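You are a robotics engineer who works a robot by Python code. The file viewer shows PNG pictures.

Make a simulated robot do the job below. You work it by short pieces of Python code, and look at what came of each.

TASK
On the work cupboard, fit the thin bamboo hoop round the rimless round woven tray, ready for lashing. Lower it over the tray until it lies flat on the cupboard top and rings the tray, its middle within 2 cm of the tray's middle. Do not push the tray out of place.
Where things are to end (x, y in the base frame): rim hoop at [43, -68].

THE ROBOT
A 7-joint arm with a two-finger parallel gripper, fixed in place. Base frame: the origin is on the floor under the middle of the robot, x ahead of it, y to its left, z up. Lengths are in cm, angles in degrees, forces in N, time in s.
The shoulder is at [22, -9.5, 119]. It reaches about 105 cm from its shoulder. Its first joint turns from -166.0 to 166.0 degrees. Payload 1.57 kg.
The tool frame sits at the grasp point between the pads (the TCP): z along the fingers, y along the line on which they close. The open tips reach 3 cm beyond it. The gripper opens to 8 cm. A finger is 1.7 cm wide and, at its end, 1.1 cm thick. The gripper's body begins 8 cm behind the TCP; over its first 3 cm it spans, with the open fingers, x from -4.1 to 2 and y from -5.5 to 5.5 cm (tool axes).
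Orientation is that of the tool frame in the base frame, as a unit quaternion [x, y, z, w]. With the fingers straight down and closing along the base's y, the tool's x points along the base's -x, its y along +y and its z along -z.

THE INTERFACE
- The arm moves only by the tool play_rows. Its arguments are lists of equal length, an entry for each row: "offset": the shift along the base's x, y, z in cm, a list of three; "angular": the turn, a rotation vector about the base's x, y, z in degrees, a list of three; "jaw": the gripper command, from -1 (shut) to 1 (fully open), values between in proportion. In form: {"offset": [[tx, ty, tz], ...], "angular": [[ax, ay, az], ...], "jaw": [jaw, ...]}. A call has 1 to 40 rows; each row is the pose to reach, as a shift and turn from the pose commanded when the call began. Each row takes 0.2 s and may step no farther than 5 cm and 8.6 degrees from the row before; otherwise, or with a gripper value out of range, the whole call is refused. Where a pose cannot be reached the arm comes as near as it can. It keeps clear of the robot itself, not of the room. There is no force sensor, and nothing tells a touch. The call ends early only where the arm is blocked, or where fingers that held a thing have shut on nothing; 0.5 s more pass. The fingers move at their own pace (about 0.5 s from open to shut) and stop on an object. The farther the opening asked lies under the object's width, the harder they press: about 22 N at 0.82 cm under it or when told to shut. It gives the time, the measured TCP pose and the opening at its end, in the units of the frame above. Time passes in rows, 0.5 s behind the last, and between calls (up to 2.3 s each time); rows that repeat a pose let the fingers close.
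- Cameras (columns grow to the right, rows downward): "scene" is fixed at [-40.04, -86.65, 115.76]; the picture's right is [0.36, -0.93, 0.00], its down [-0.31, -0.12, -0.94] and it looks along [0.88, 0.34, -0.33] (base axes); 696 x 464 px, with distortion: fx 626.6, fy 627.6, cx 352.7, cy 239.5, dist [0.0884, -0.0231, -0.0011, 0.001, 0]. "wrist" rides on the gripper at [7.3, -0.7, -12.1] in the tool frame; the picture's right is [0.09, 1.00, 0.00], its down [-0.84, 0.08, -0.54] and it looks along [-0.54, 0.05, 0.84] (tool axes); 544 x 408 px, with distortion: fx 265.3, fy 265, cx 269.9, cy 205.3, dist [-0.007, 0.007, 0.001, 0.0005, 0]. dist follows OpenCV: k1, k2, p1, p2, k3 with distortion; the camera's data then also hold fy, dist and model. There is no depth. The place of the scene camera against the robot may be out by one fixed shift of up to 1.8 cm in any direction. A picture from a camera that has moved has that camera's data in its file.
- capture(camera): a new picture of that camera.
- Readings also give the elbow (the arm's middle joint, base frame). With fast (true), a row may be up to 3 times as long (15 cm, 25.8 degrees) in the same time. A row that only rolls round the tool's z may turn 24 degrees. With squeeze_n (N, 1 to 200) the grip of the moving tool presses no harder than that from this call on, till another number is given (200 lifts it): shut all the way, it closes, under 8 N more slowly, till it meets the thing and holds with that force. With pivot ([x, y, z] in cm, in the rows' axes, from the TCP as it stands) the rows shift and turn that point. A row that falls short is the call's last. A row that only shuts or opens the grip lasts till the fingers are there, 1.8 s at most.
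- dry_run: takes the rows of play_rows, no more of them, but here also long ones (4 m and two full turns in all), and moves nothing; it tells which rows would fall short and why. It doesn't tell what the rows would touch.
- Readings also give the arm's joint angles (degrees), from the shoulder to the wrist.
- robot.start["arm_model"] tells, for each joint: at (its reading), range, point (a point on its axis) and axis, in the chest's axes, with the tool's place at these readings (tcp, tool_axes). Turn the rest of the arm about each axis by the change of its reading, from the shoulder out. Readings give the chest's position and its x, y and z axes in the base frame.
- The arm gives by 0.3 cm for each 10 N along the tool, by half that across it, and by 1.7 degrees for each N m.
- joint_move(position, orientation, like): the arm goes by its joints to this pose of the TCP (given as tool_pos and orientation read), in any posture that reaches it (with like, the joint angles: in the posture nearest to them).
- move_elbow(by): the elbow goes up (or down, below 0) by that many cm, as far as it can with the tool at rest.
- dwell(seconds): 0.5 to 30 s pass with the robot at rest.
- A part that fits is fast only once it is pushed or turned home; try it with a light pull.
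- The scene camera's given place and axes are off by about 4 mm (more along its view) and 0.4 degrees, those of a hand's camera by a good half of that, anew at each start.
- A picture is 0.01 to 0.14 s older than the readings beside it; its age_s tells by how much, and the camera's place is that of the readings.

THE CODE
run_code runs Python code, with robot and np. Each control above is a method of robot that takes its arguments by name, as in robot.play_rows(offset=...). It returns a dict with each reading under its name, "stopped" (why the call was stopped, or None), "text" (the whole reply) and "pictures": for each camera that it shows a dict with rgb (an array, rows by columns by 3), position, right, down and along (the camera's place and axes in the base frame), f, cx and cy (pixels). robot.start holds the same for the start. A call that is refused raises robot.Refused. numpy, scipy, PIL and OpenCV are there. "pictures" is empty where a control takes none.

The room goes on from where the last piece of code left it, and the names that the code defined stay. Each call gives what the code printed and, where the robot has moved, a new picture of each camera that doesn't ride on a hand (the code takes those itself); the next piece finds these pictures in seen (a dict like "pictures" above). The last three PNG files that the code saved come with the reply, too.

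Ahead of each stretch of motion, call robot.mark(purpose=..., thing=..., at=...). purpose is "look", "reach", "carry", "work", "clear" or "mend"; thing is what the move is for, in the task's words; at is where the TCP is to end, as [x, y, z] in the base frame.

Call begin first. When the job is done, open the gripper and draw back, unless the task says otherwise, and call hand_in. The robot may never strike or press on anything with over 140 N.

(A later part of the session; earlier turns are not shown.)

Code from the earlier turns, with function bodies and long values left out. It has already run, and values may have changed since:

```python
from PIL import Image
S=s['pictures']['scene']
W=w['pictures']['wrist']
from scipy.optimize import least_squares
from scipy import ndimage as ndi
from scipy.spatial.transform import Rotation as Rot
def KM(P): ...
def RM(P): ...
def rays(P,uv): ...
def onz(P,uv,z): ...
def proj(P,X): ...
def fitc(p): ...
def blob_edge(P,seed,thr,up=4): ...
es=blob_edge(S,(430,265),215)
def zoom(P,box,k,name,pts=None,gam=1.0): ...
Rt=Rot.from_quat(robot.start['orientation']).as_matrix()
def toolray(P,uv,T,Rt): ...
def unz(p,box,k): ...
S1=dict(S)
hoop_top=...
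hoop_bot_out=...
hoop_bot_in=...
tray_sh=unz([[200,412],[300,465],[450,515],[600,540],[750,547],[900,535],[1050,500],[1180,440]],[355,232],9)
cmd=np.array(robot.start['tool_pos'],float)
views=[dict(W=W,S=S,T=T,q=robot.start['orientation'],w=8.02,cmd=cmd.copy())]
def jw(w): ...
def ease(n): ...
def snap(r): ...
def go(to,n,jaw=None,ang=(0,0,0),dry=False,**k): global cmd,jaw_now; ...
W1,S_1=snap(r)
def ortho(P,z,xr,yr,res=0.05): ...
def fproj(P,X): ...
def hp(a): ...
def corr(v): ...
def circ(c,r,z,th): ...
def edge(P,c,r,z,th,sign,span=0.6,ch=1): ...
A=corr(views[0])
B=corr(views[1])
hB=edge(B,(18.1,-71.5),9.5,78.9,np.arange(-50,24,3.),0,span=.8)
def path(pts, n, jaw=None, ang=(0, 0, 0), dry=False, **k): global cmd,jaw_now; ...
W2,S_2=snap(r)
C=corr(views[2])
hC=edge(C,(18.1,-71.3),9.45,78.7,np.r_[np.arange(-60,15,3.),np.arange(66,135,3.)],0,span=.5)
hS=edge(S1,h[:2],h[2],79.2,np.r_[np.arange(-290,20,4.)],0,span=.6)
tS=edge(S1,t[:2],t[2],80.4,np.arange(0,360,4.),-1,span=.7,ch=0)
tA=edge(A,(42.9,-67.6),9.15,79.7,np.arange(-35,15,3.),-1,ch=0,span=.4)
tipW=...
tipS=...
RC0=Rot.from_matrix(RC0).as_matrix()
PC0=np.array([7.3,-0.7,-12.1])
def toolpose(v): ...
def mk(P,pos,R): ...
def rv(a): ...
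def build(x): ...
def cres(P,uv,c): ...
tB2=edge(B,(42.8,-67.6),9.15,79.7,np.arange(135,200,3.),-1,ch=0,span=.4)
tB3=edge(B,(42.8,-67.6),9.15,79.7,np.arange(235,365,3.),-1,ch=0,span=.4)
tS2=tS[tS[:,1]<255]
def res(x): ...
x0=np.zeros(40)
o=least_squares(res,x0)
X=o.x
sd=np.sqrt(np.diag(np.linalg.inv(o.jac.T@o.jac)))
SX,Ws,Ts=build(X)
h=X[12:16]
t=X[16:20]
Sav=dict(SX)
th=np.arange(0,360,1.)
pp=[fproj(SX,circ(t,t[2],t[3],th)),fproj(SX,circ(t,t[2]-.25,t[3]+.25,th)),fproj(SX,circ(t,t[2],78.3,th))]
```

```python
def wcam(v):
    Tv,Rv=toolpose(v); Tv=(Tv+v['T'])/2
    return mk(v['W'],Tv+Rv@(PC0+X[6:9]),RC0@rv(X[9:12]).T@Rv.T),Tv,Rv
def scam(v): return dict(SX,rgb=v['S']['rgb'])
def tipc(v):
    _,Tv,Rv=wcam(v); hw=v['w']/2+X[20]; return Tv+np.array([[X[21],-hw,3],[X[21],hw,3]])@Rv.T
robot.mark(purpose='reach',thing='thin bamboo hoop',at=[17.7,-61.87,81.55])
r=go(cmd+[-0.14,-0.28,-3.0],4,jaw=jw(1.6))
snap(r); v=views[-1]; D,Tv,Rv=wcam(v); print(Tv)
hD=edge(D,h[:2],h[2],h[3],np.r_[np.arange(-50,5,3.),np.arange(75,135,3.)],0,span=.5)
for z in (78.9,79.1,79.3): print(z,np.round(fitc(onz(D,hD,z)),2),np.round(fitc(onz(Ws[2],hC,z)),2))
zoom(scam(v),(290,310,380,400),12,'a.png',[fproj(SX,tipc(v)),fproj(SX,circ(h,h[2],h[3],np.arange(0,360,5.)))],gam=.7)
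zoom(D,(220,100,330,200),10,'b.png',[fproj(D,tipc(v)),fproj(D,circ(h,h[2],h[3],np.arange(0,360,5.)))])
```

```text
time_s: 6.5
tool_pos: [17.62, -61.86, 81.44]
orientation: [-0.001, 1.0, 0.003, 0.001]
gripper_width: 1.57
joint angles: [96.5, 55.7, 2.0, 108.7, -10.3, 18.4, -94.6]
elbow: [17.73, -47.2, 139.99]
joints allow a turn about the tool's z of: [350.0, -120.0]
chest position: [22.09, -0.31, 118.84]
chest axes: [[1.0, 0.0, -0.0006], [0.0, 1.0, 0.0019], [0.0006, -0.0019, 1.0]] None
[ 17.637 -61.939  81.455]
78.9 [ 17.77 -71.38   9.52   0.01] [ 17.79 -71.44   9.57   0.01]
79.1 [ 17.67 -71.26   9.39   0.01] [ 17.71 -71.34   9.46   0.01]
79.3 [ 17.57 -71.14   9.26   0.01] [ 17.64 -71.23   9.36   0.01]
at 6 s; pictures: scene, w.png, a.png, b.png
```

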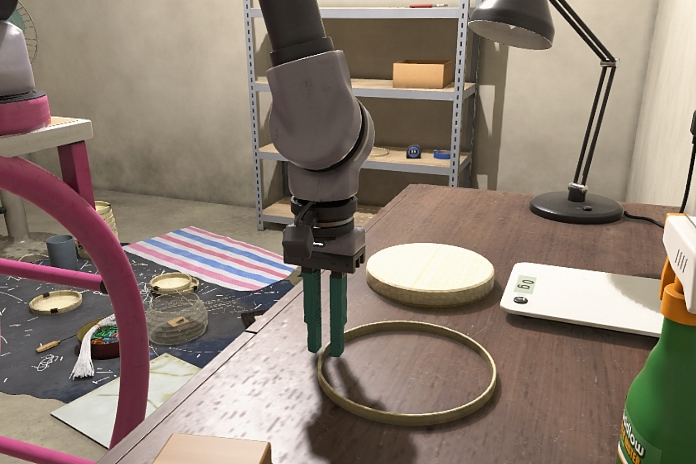

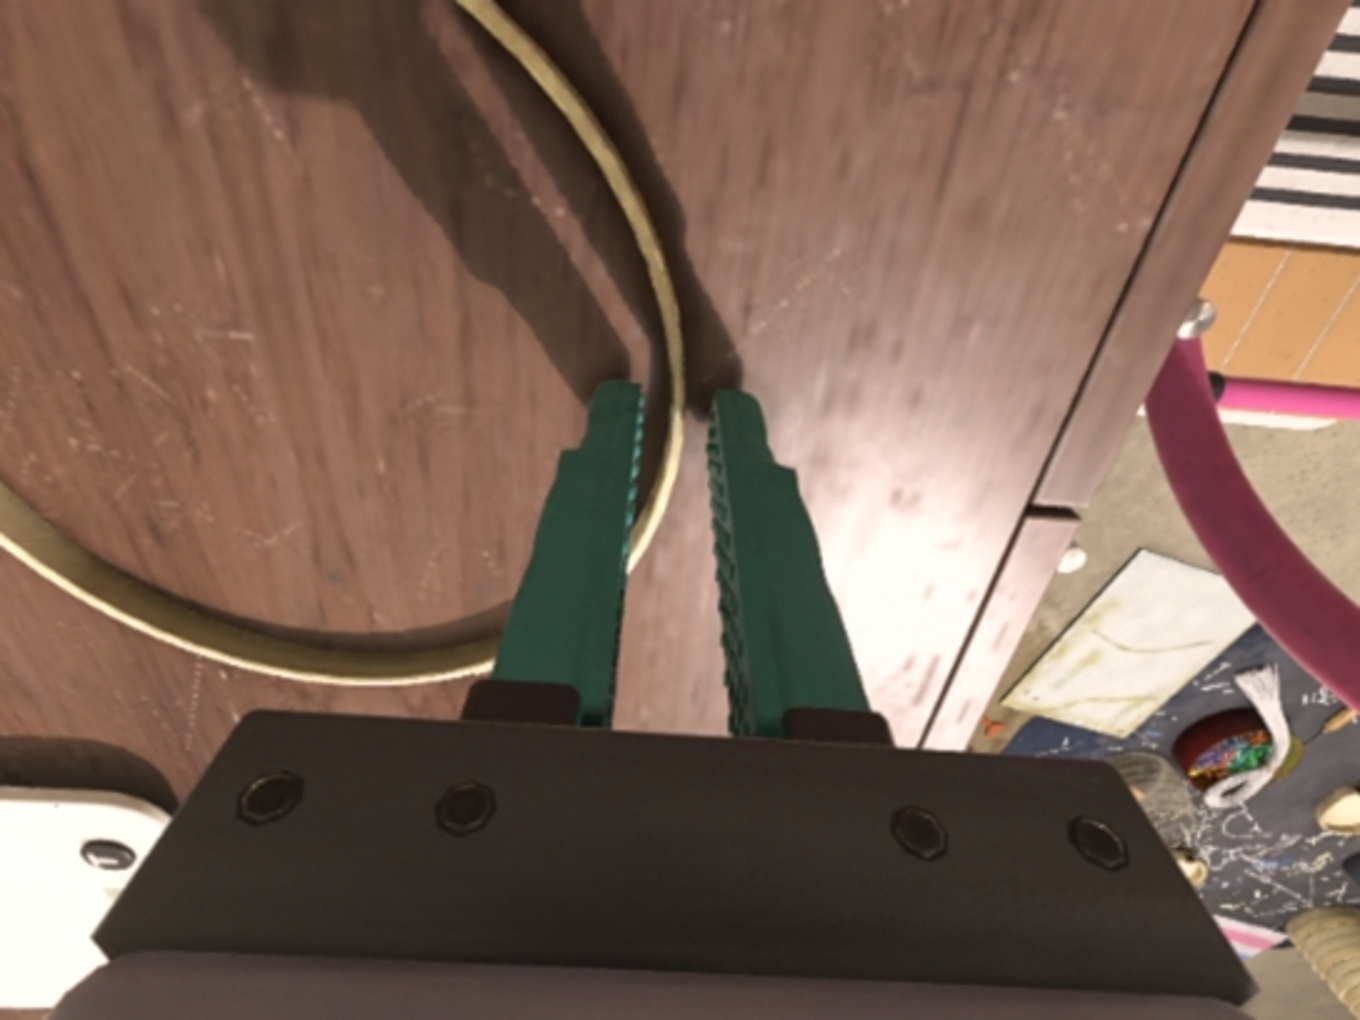

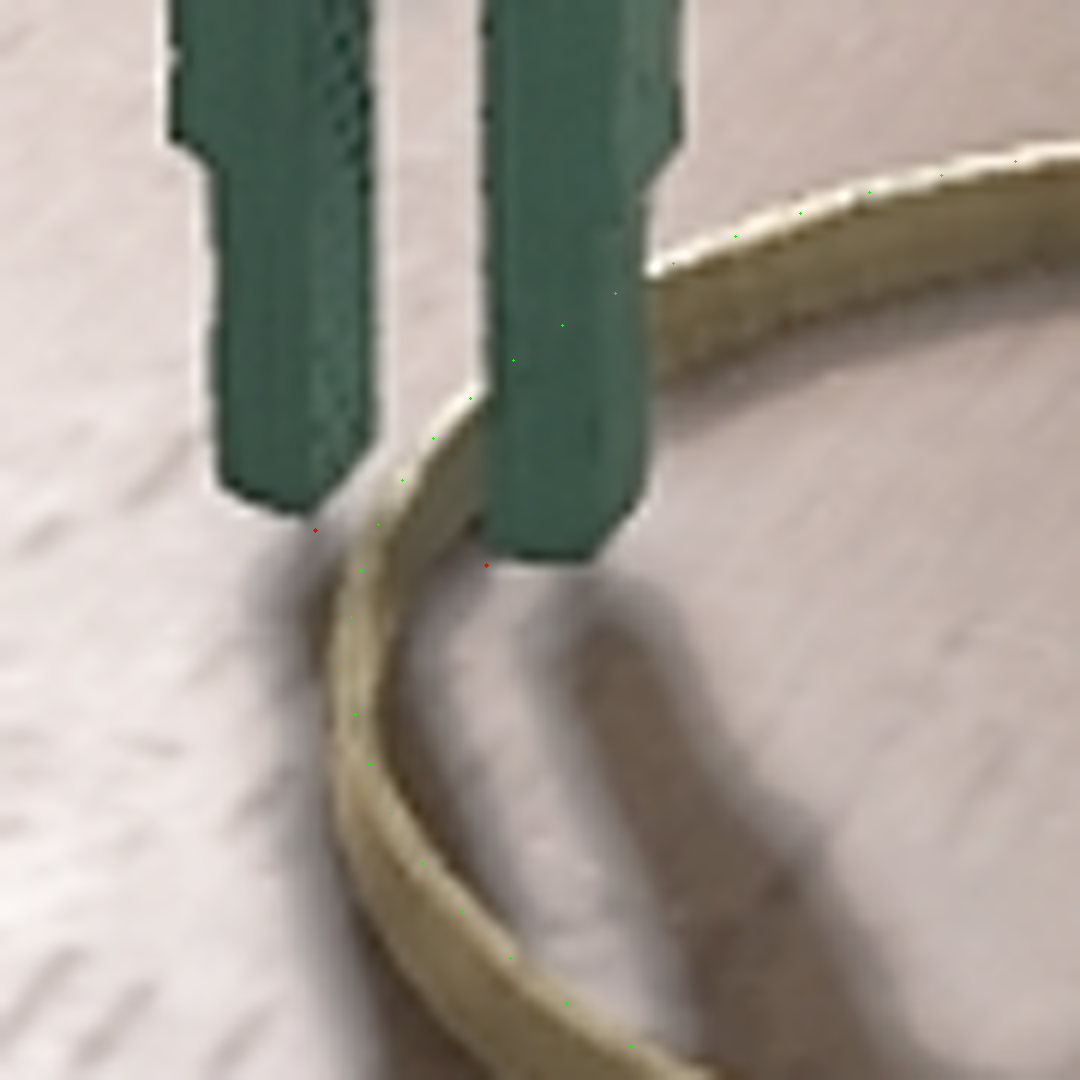

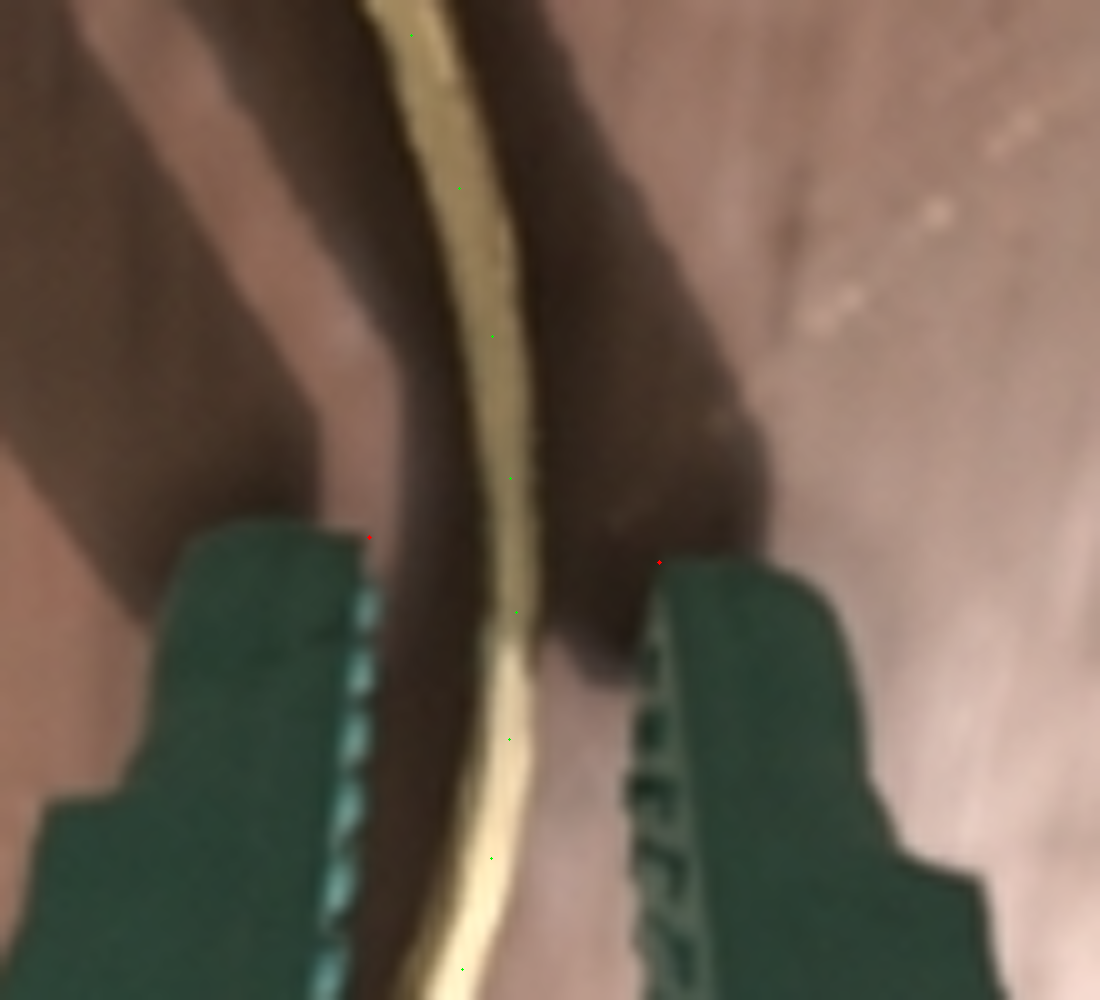

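```python
r=robot.play_rows(offset=[[0,0,0]],angular=[[0,0,0]],jaw=[-1]); jaw_now=-1.
snap(r); v=views[-1]; D,Tv,Rv=wcam(v); print(Tv)
hD2=edge(D,h[:2],h[2],h[3],np.r_[np.arange(-50,5,3.),np.arange(102,135,3.)],0,span=.5)
for z in (79,): print(z,np.round(fitc(onz(D,hD2,z)),2))
zoom(scam(v),(290,300,510,440),6,'a.png',[fproj(SX,circ(h,h[2],h[3],np.arange(0,360,5.)))],gam=.7)
```

```text
time_s: 7.2
tool_pos: [17.74, -61.89, 81.5]
orientation: [-0.001, 1.0, 0.003, 0.001]
gripper_width: 0.2
joint angles: [96.4, 55.6, 2.0, 108.7, -10.3, 18.5, -94.6]
elbow: [17.75, -47.41, 140.02]
joints allow a turn about the tool's z of: [350.0, -120.0]
chest position: [22.09, -0.31, 118.84]
chest axes: [[1.0, 0.0, -0.0006], [0.0, 1.0, 0.0019], [0.0006, -0.0019, 1.0]] None
[ 17.752 -61.914  81.494]
79 [ 17.54 -71.39   9.49   0.03]
at 7 s; pictures: scene, w.png, a.png
```

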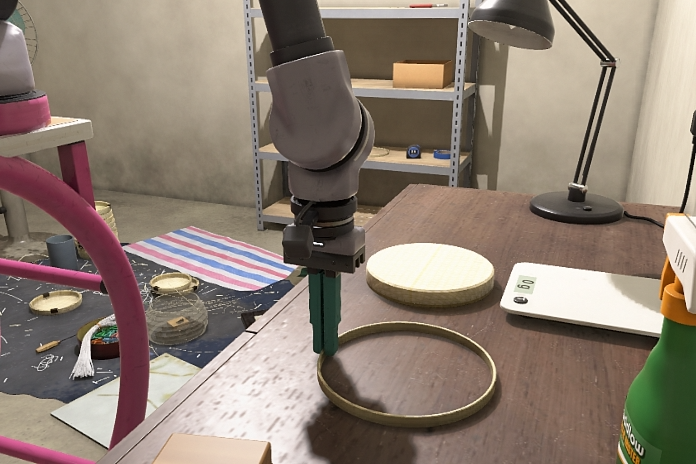

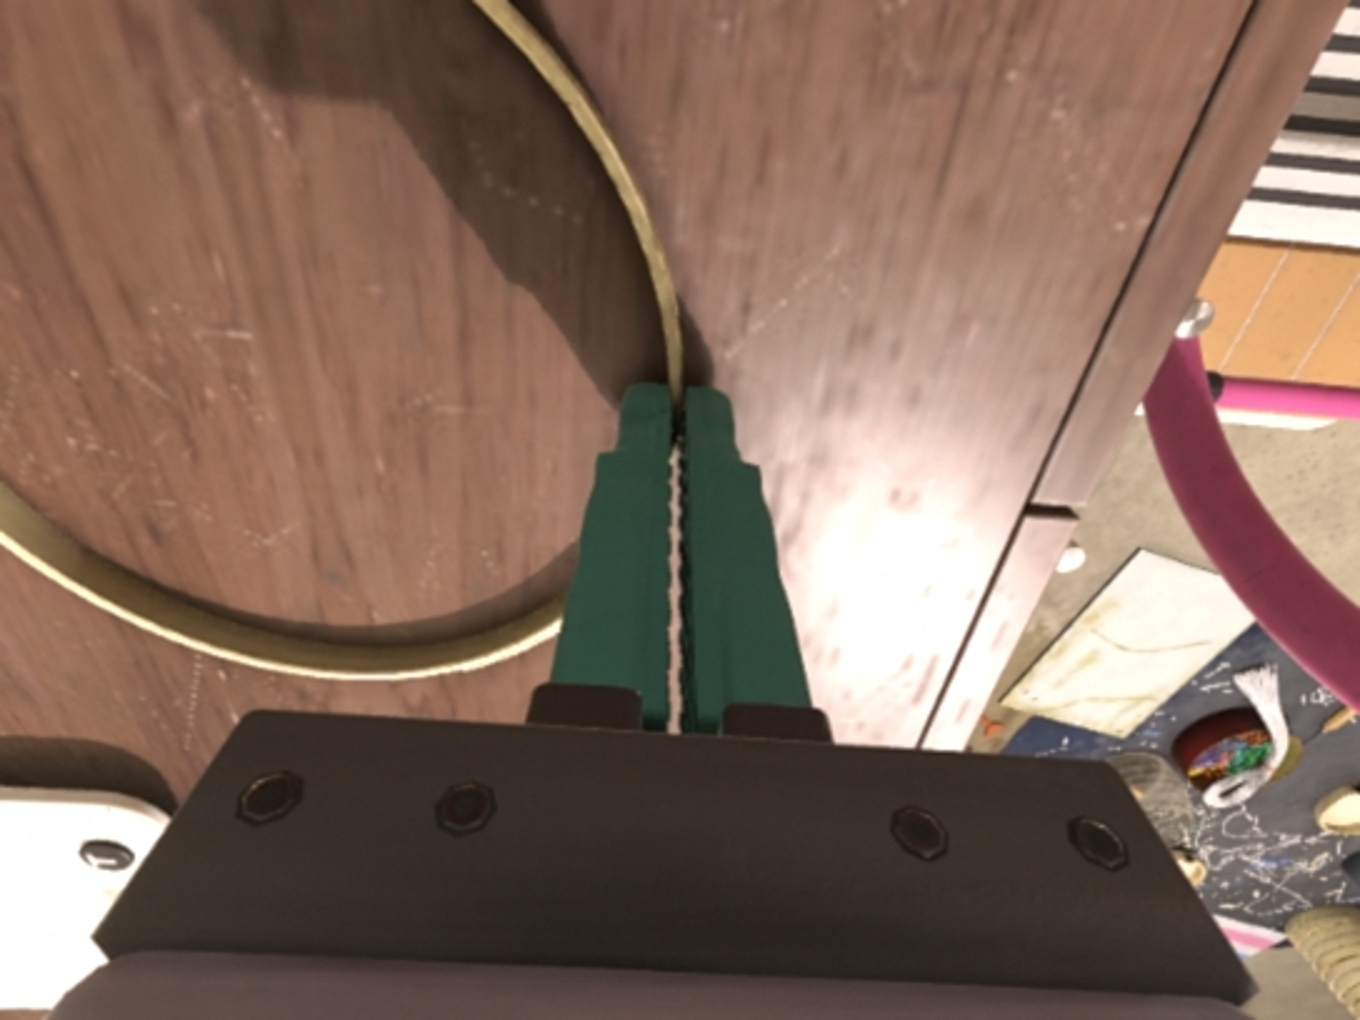

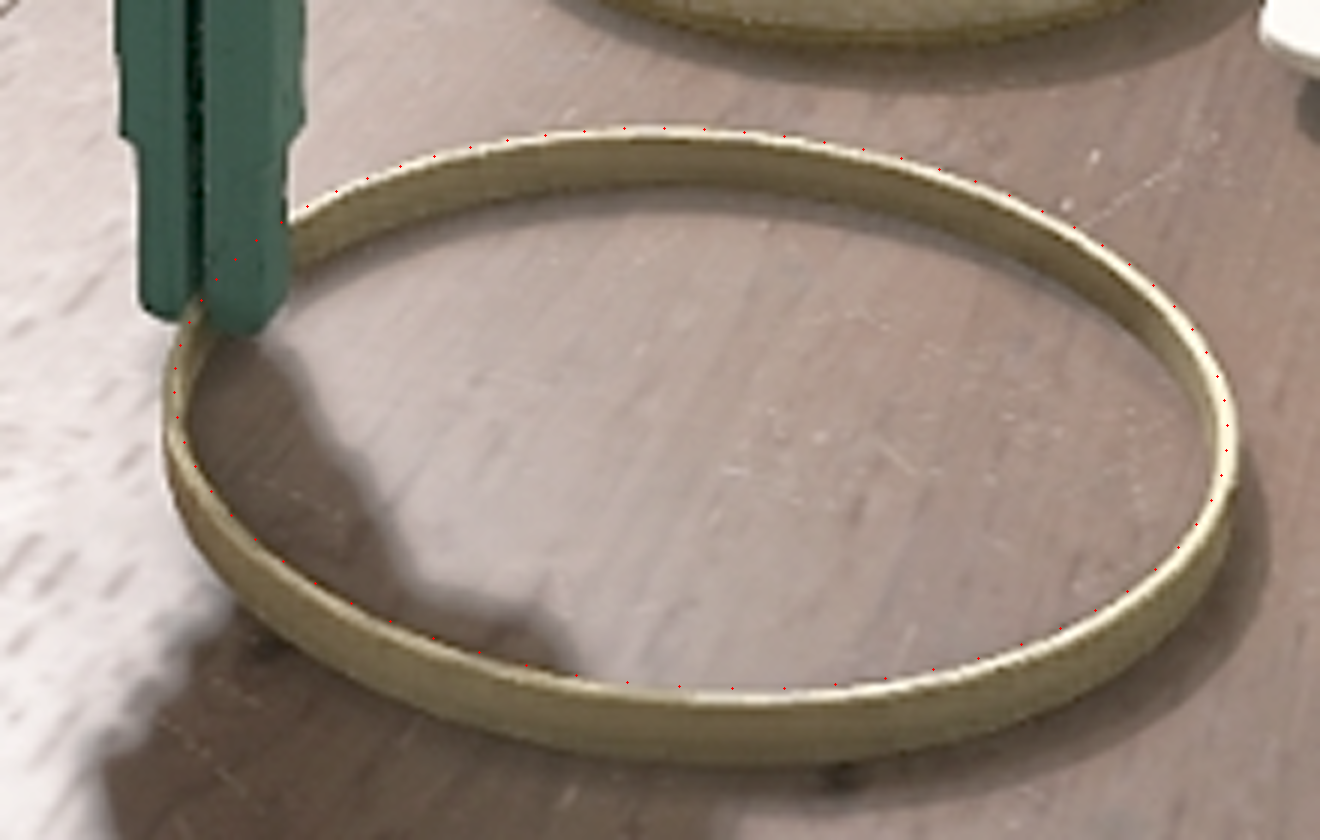

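```python
robot.mark(purpose='carry',thing='thin bamboo hoop',at=[42.7,-58.2,83.7])
r=path([cmd+[0,0,5],cmd+[3.5,0.5,6.5]],6)
snap(r); v=views[-1]; D,Tv,Rv=wcam(v); print(Tv)
hh=np.r_[Tv[:2]+[-.25,-9.46],9.46,Tv[2]-2.45]
zoom(scam(v),(290,230,520,400),6,'a.png',[fproj(SX,circ(hh,hh[2],hh[3],np.arange(0,360,5.)))],gam=.7)
```

```text
time_s: 8.8
tool_pos: [21.17, -61.55, 88.08]
orientation: [-0.001, 1.0, 0.003, 0.001]
gripper_width: 0.2
joint angles: [92.9, 47.4, 2.4, 112.3, -10.8, 23.9, -93.0]
elbow: [20.6, -44.27, 145.24]
joints allow a turn about the tool's z of: [350.0, -120.0]
chest position: [22.09, -0.3, 118.84]
chest axes: [[1.0, -0.0001, -0.0006], [0.0001, 1.0, 0.0019], [0.0006, -0.0019, 1.0]] None
[ 21.172 -61.633  88.107]
at 9 s; pictures: scene, w.png, a.png
```

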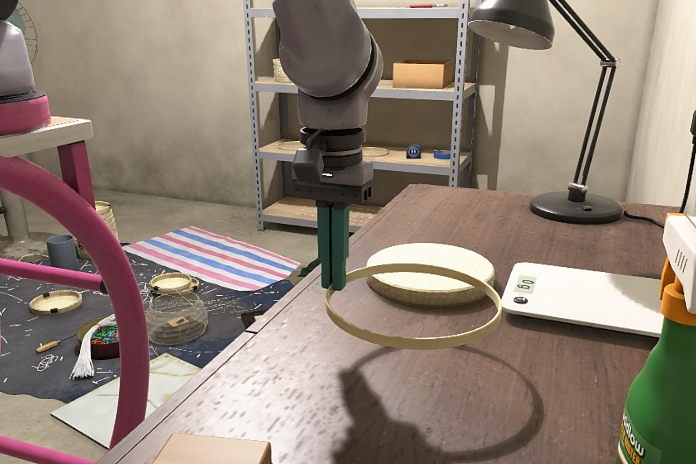

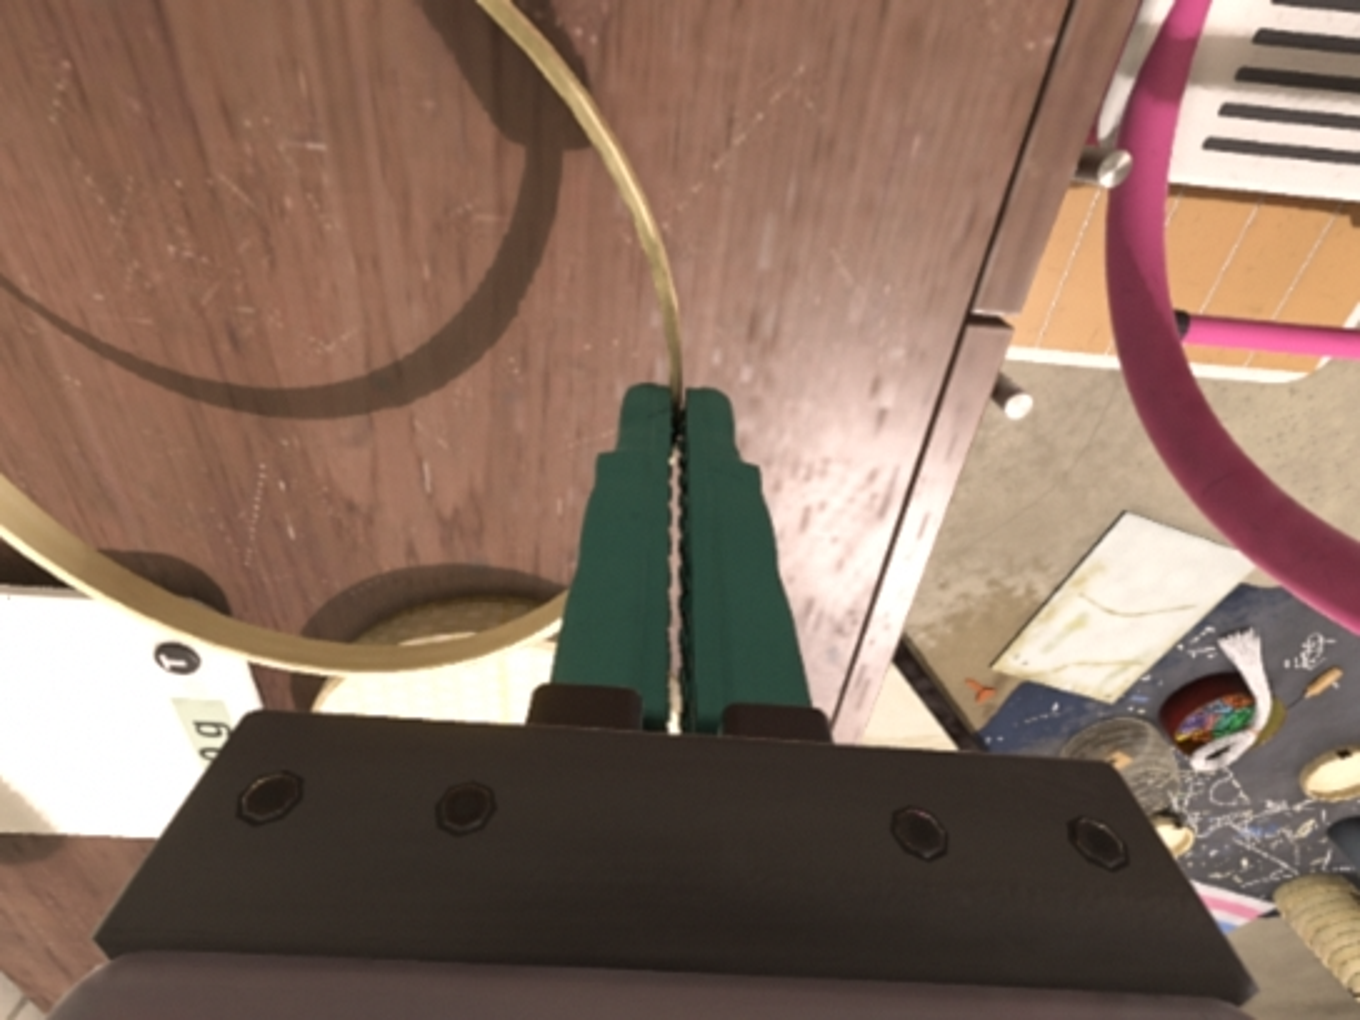

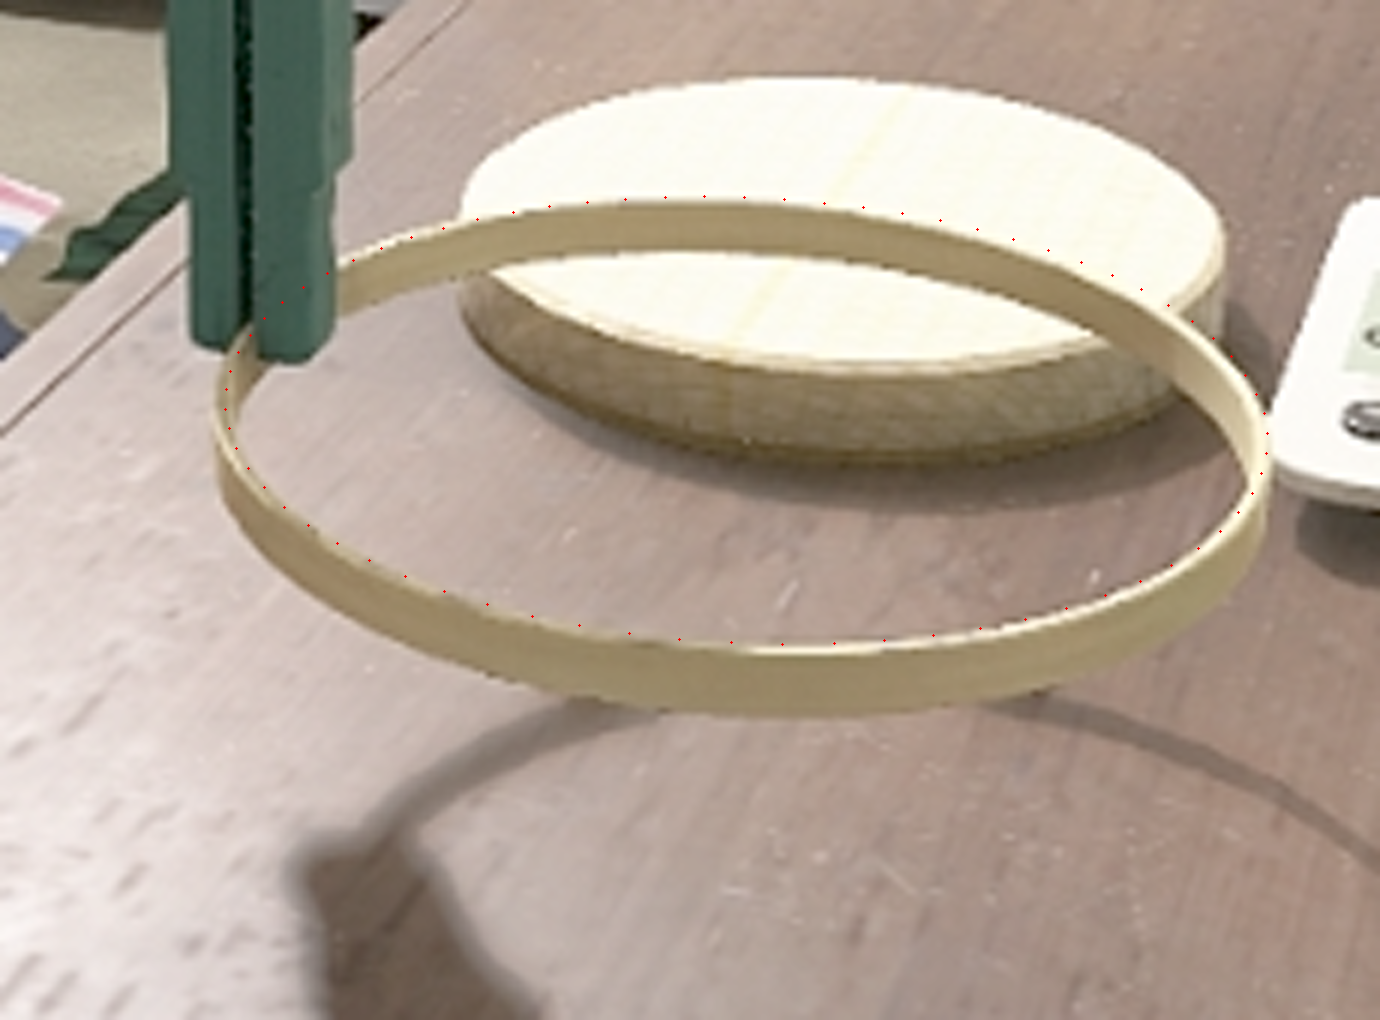

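```python
robot.mark(purpose='carry',thing='thin bamboo hoop',at=[42.7,-58.2,83.7])
r=path([[41.5,-58.5,88.5],[42.82,-58.37,85.4]],12,ang=(1.4,0,0))
snap(r); v=views[-1]; D,Tv,Rv=wcam(v); print(Tv)
zoom(scam(v),(345,215,515,320),8,'a.png',gam=.9)
```

```text
time_s: 11.6
tool_pos: [42.66, -58.13, 85.44]
orientation: [0.0, 1.0, 0.01, 0.002]
gripper_width: 0.2
joint angles: [66.8, 51.0, -0.5, 109.6, -3.3, 23.5, -75.5]
elbow: [36.46, -42.79, 143.07]
joints allow a turn about the tool's z of: [320.0, -140.0]
chest position: [22.11, -0.29, 118.84]
chest axes: [[1.0, 0.0001, -0.0008], [-0.0001, 1.0, 0.0018], [0.0008, -0.0018, 1.0]] None
[ 42.67  -58.186  85.437]
at 12 s; pictures: scene, w.png, a.png
```

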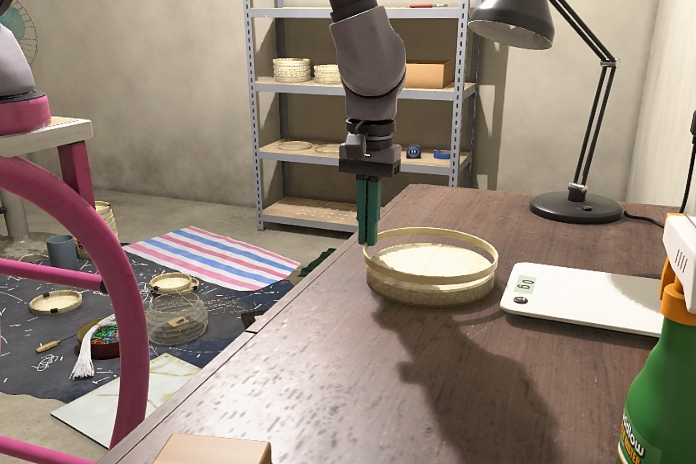

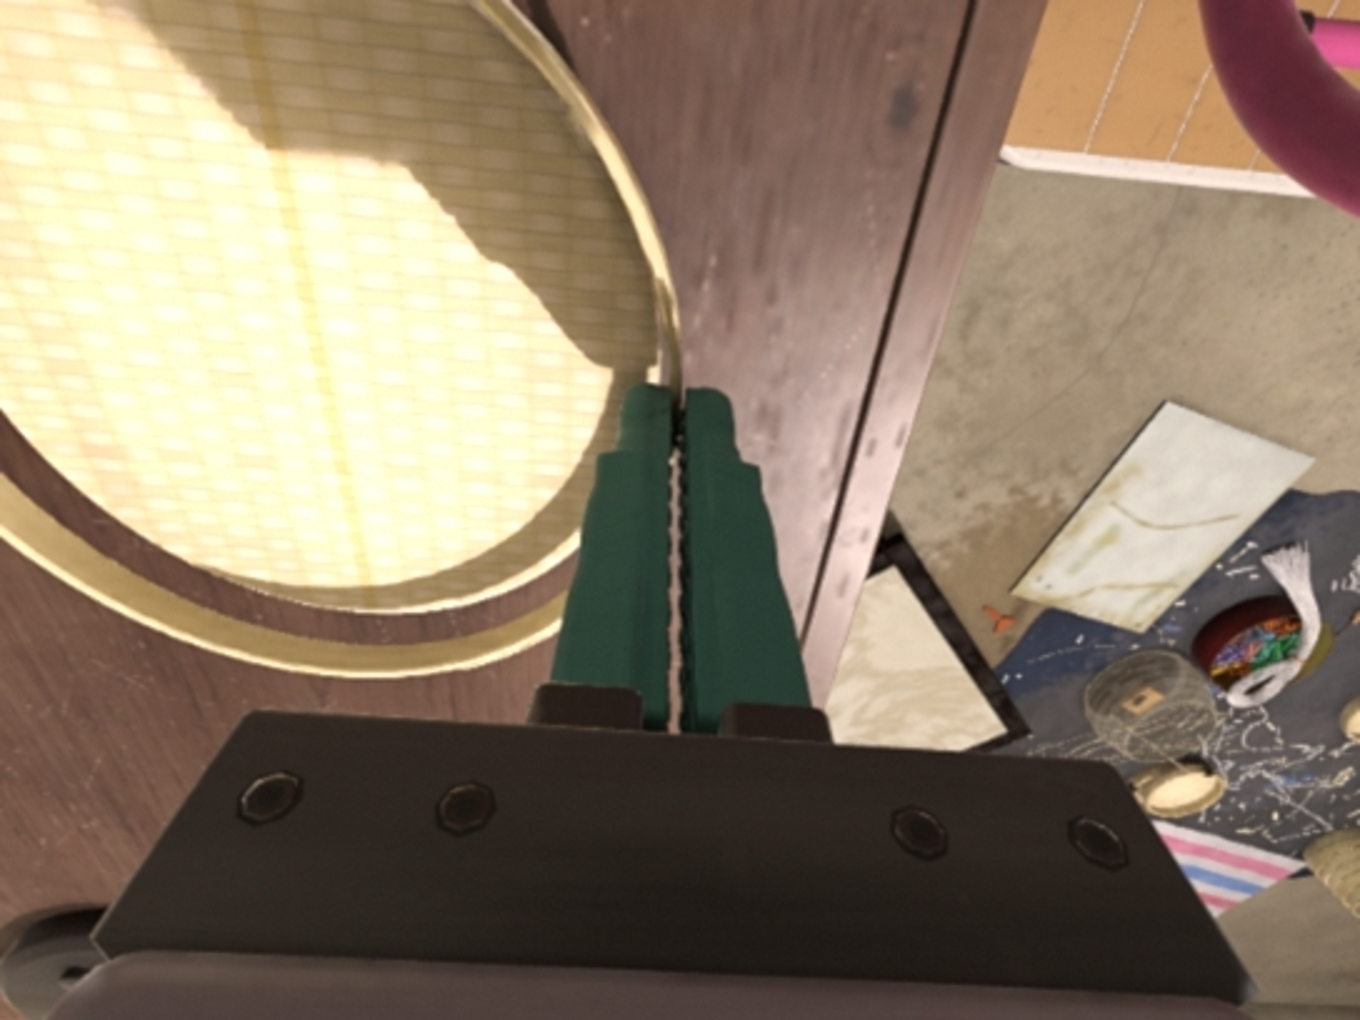

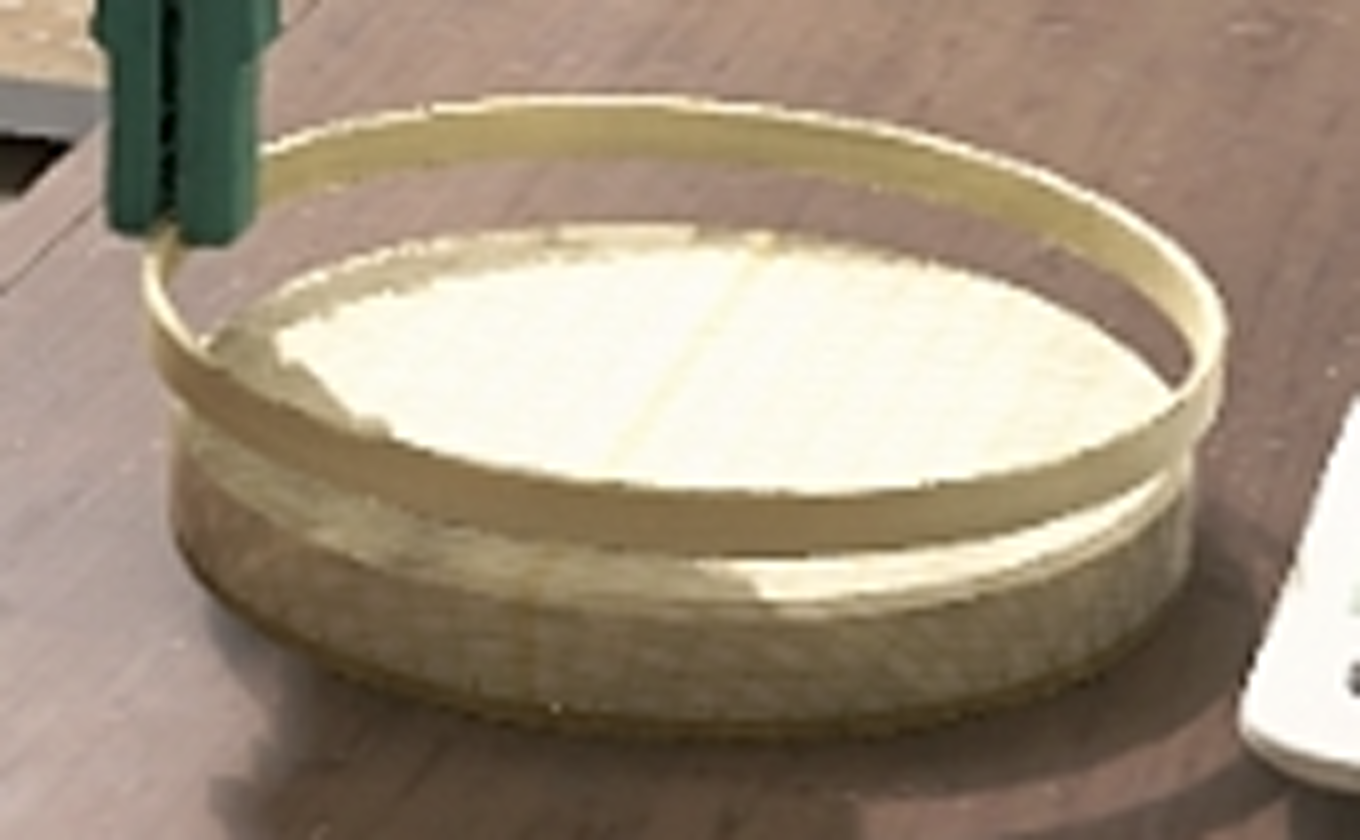

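```python
def ring(p,r,dz,th):
    th=np.radians(np.atleast_1d(th)); r=np.broadcast_to(r,th.shape)
    return p[:3]+np.c_[r*np.cos(th),r*np.sin(th),np.full(len(th),dz)]@rv([p[3],p[4],0]).T
def edge3(P,p,r,dz,th,sign,spx=4,f=lambda a:a[:,:,1]):
    g=f(P['rgb'].astype(float)); out=[]; s=np.arange(-spx-2,spx+2,.05)
    for a in th:
        u=fproj(P,ring(p,r,dz,[a,a+.5])); tt=u[1]-u[0]; n=np.array([tt[1],-tt[0]]); n/=np.linalg.norm(n)
        if n@(fproj(P,ring(p,r+.1,dz,[a]))[0]-u[0])<0: n=-n
        uv=u[0]+s[:,None]*n
        if uv.min()<0: continue
        pr=ndi.map_coordinates(g,[uv[:,1],uv[:,0]],order=1)
        dd=ndi.gaussian_filter1d(pr,16,mode='nearest') if sign==0 else sign*ndi.gaussian_filter1d(pr,12,order=1,mode='nearest')
        dd[abs(s)>spx]=-1e9; out.append(uv[dd.argmax()])
    return np.array(out)
from scipy.spatial import cKDTree
def rres(P,uv,p,r,dz):
    q=fproj(P,ring(p,r,dz,np.arange(0,360.5,.5))); i=cKDTree(q[:-1]).query(uv)[1]
    b=q[i+1]-q[i]; b/=np.linalg.norm(b,axis=1)[:,None]; e=uv-q[i]; return e[:,0]*b[:,1]-e[:,1]*b[:,0]
tp=np.array([t[0],t[1],t[3],0,0]); hp0=np.array([42.42,-67.58,82.68,1.8,0])
Sv=scam(v); th=np.arange(0,360,2.)
def ov(P,hp_): return [fproj(P,ring(hp_,9.61,0,th)),fproj(P,ring(hp_,9.31,-1.1,th)),fproj(P,ring(tp,9.126,0,th)),fproj(P,ring(tp,8.876,.25,th))]
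zoom(D,(0,0,300,290),4,'a.png',ov(D,hp0),gam=1.3); zoom(Sv,(345,215,515,320),8,'b.png',ov(Sv,hp0))
zoom(D,(170,0,300,170),7,'c.png',gam=1.)
```

```text
at 12 s; pictures: a.png, b.png, c.png
```

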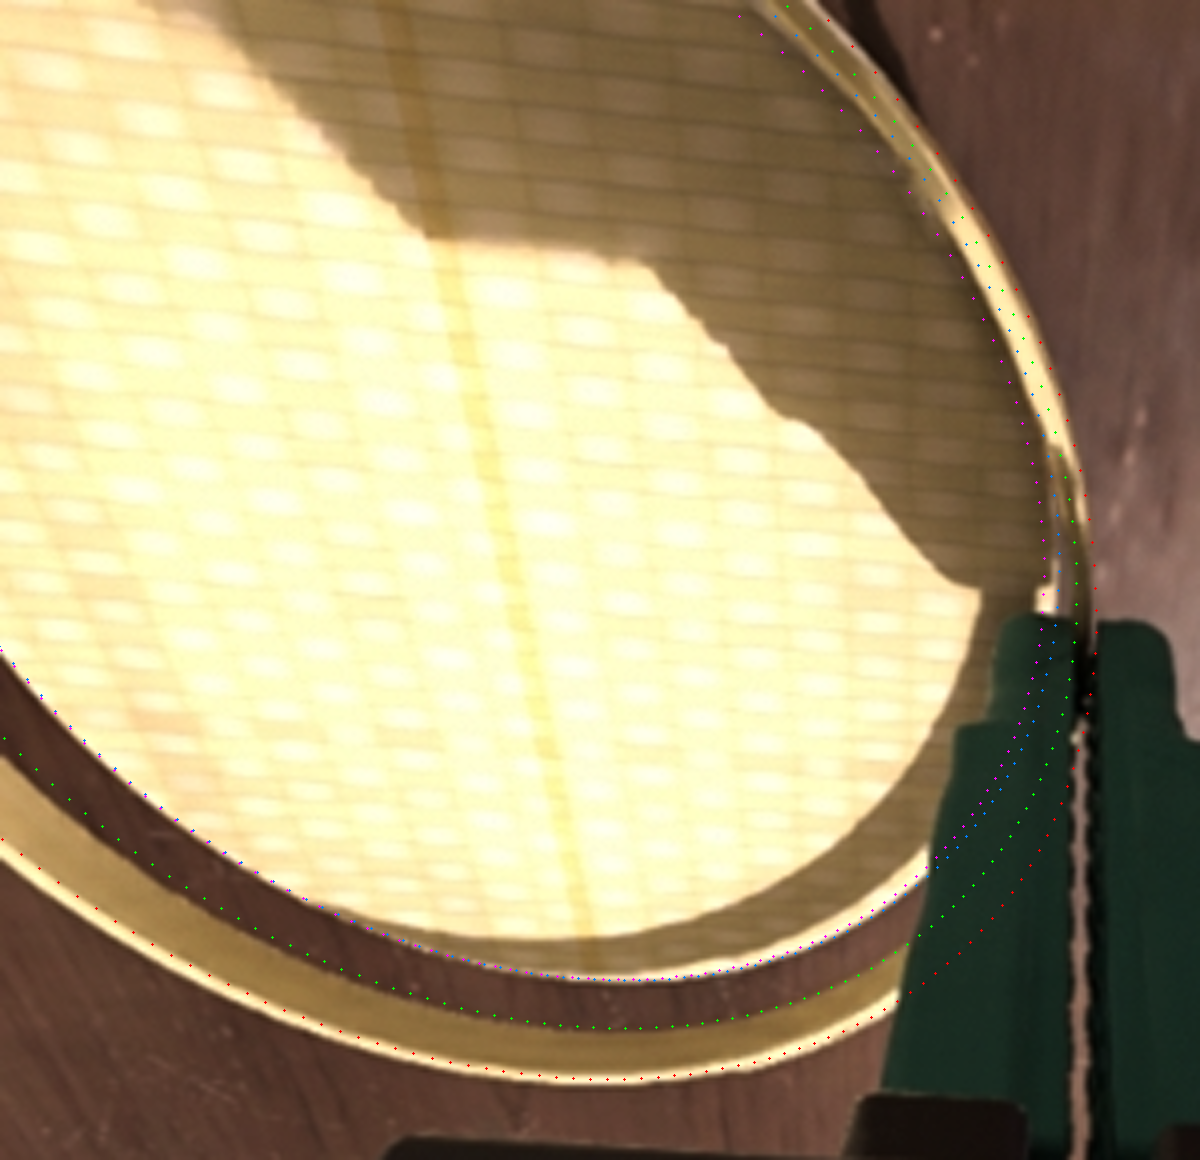

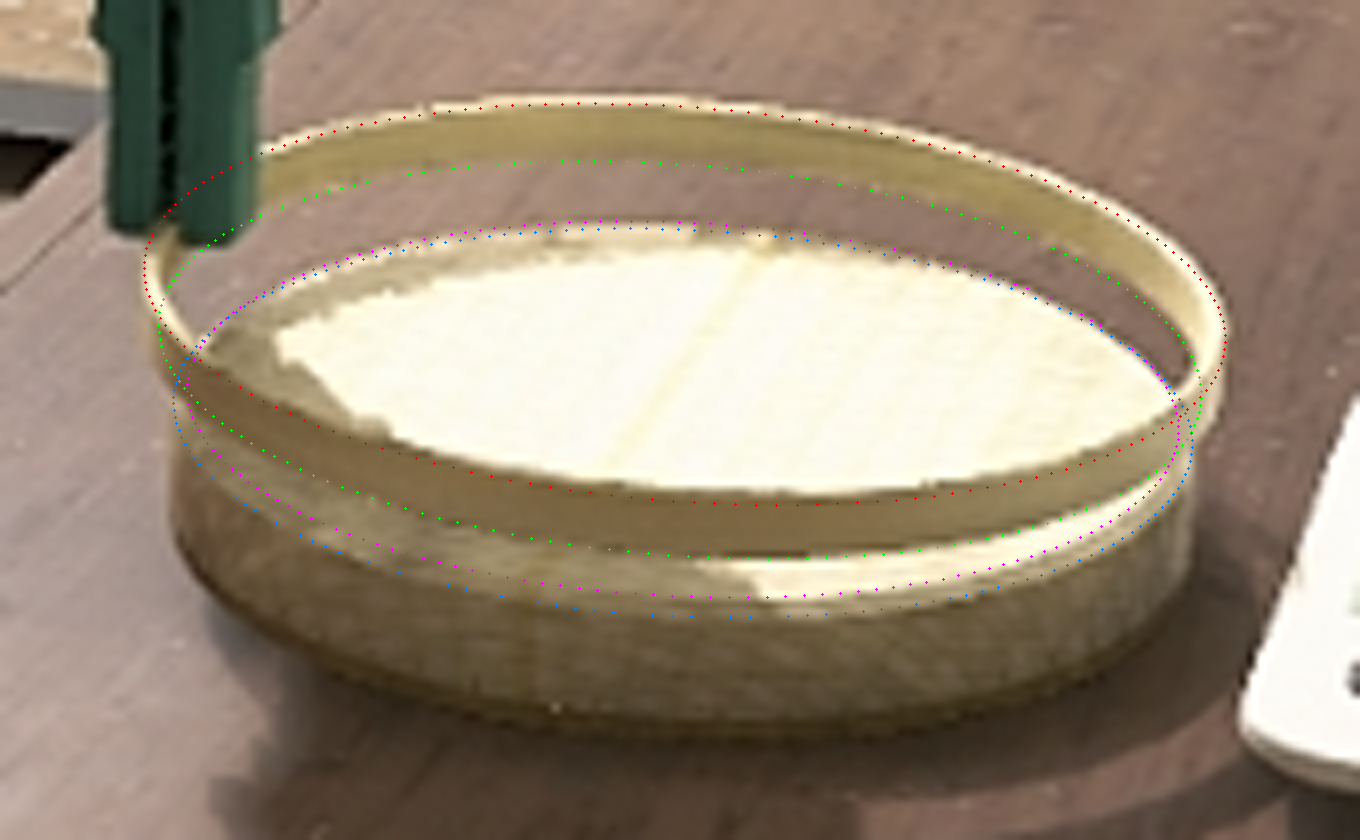

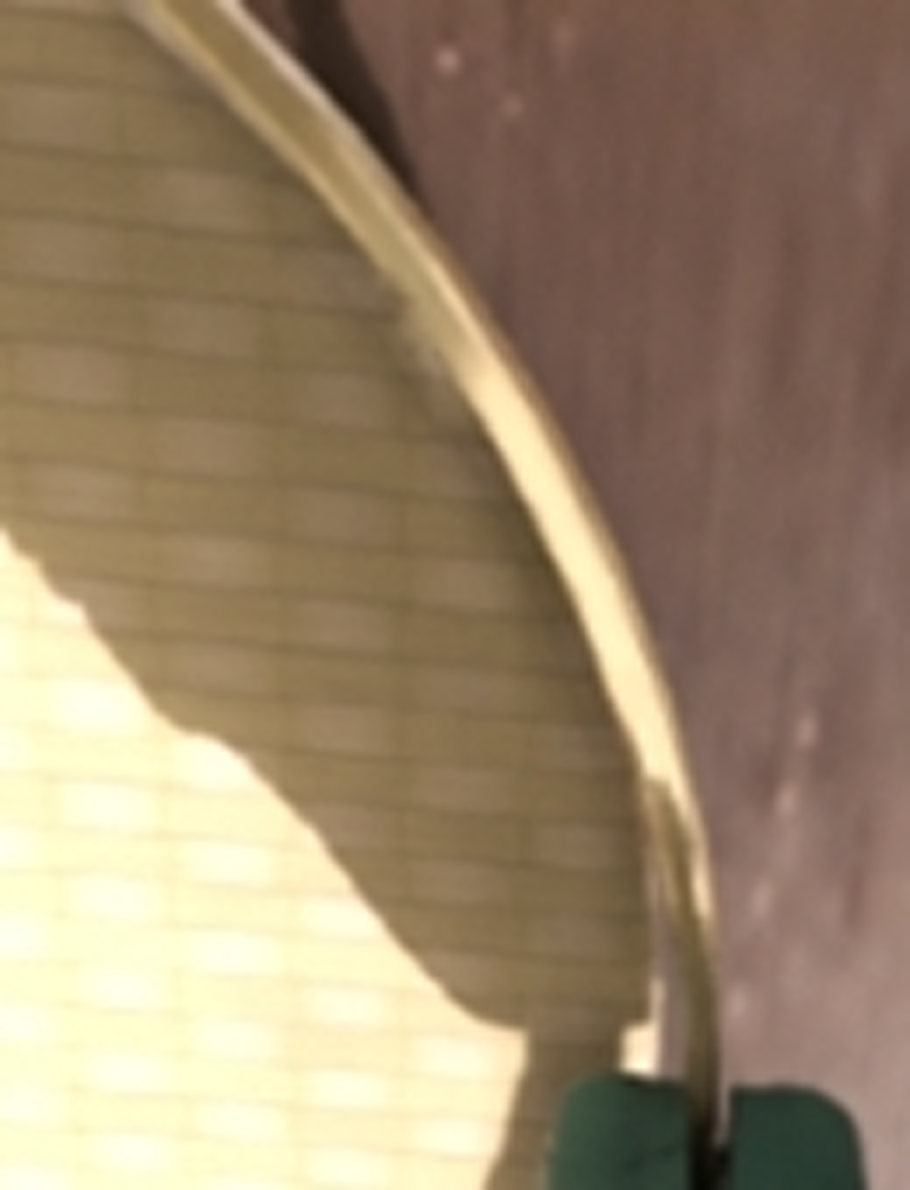

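```python
ar=np.arange
obsW=[(9.61,0,ar(-55,22,3.),-1),(9.31,-1.1,ar(-55,22,3.),1),(9.31,0,ar(108,128,2.),1),(9.61,0,ar(104,128,2.),-1)]
obsS=[(9.61,0,ar(-85,30,4.),-1),(9.31,-1.1,ar(-50,55,4.),1),(9.31,0,ar(160,255,4.),-1),(9.61,-1.1,ar(205,250,4.),1),(9.61,0,ar(98,112,2.),-1)]
EW=[edge3(D,hp0,r_,dz,a,sg,spx=3) for r_,dz,a,sg in obsW]; ES=[edge3(Sv,hp0,r_,dz,a,sg,spx=2) for r_,dz,a,sg in obsS]
ET=edge3(D,tp,9.03,.14,np.r_[ar(-62,-36,3.),ar(0,34,3.)],-1,spx=3)
def res2(x):
    Dx=mk(D,D['position']+x[5:8],RM(D)@rv(x[8:11]).T); p=x[:5]
    r=[x[5:8]/.08,x[8:11]/.15,x[11:13]/.5,[x[13]/.05]]
    for (r_,dz,a,sg),e in zip(obsW,EW): r.append((rres(Dx,e,p,r_,dz*(1+x[13]))-sg*x[11])/.5)
    for (r_,dz,a,sg),e in zip(obsS,ES): r.append((rres(SX,e,p,r_,dz*(1+x[13]))-sg*x[12])/.5)
    r.append((rres(Dx,ET,tp,9.03,.14)+x[11])/.7)
    return np.concatenate(r)
o2=least_squares(res2,np.r_[hp0,np.zeros(9)],diff_step=None,x_scale=.1)
print(o2.x,o2.cost,len(o2.fun)); print(np.sqrt(np.diag(np.linalg.inv(o2.jac.T@o2.jac))))
hp1=o2.x[:5]; print('hoop bottom centre',ring(hp1,0,-1.1,[0]),'tray',tp[:3]); print(ring(hp1,9.31,-1.1,[0,90,180,270]))
zoom(D,(0,0,300,290),4,'a.png',EW+[ET]); zoom(Sv,(345,215,515,320),8,'b.png',ES)
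```

```text
[ 42.375 -67.589  82.851   1.844  -0.189  -0.083  -0.046   0.027   0.281
  -0.18   -0.061   0.047   0.198   0.007] 152.859233447099 203
[0.036 0.017 0.021 0.108 0.067 0.048 0.039 0.048 0.107 0.115 0.144 0.076
 0.054 0.013]
hoop bottom centre [[ 42.379 -67.554  81.752]] tray [ 42.468 -67.632  80.324]
[[ 51.688 -67.554  81.782]
 [ 42.378 -58.248  82.051]
 [ 33.069 -67.553  81.721]
 [ 42.379 -76.859  81.452]]
at 12 s; pictures: a.png, b.png
```

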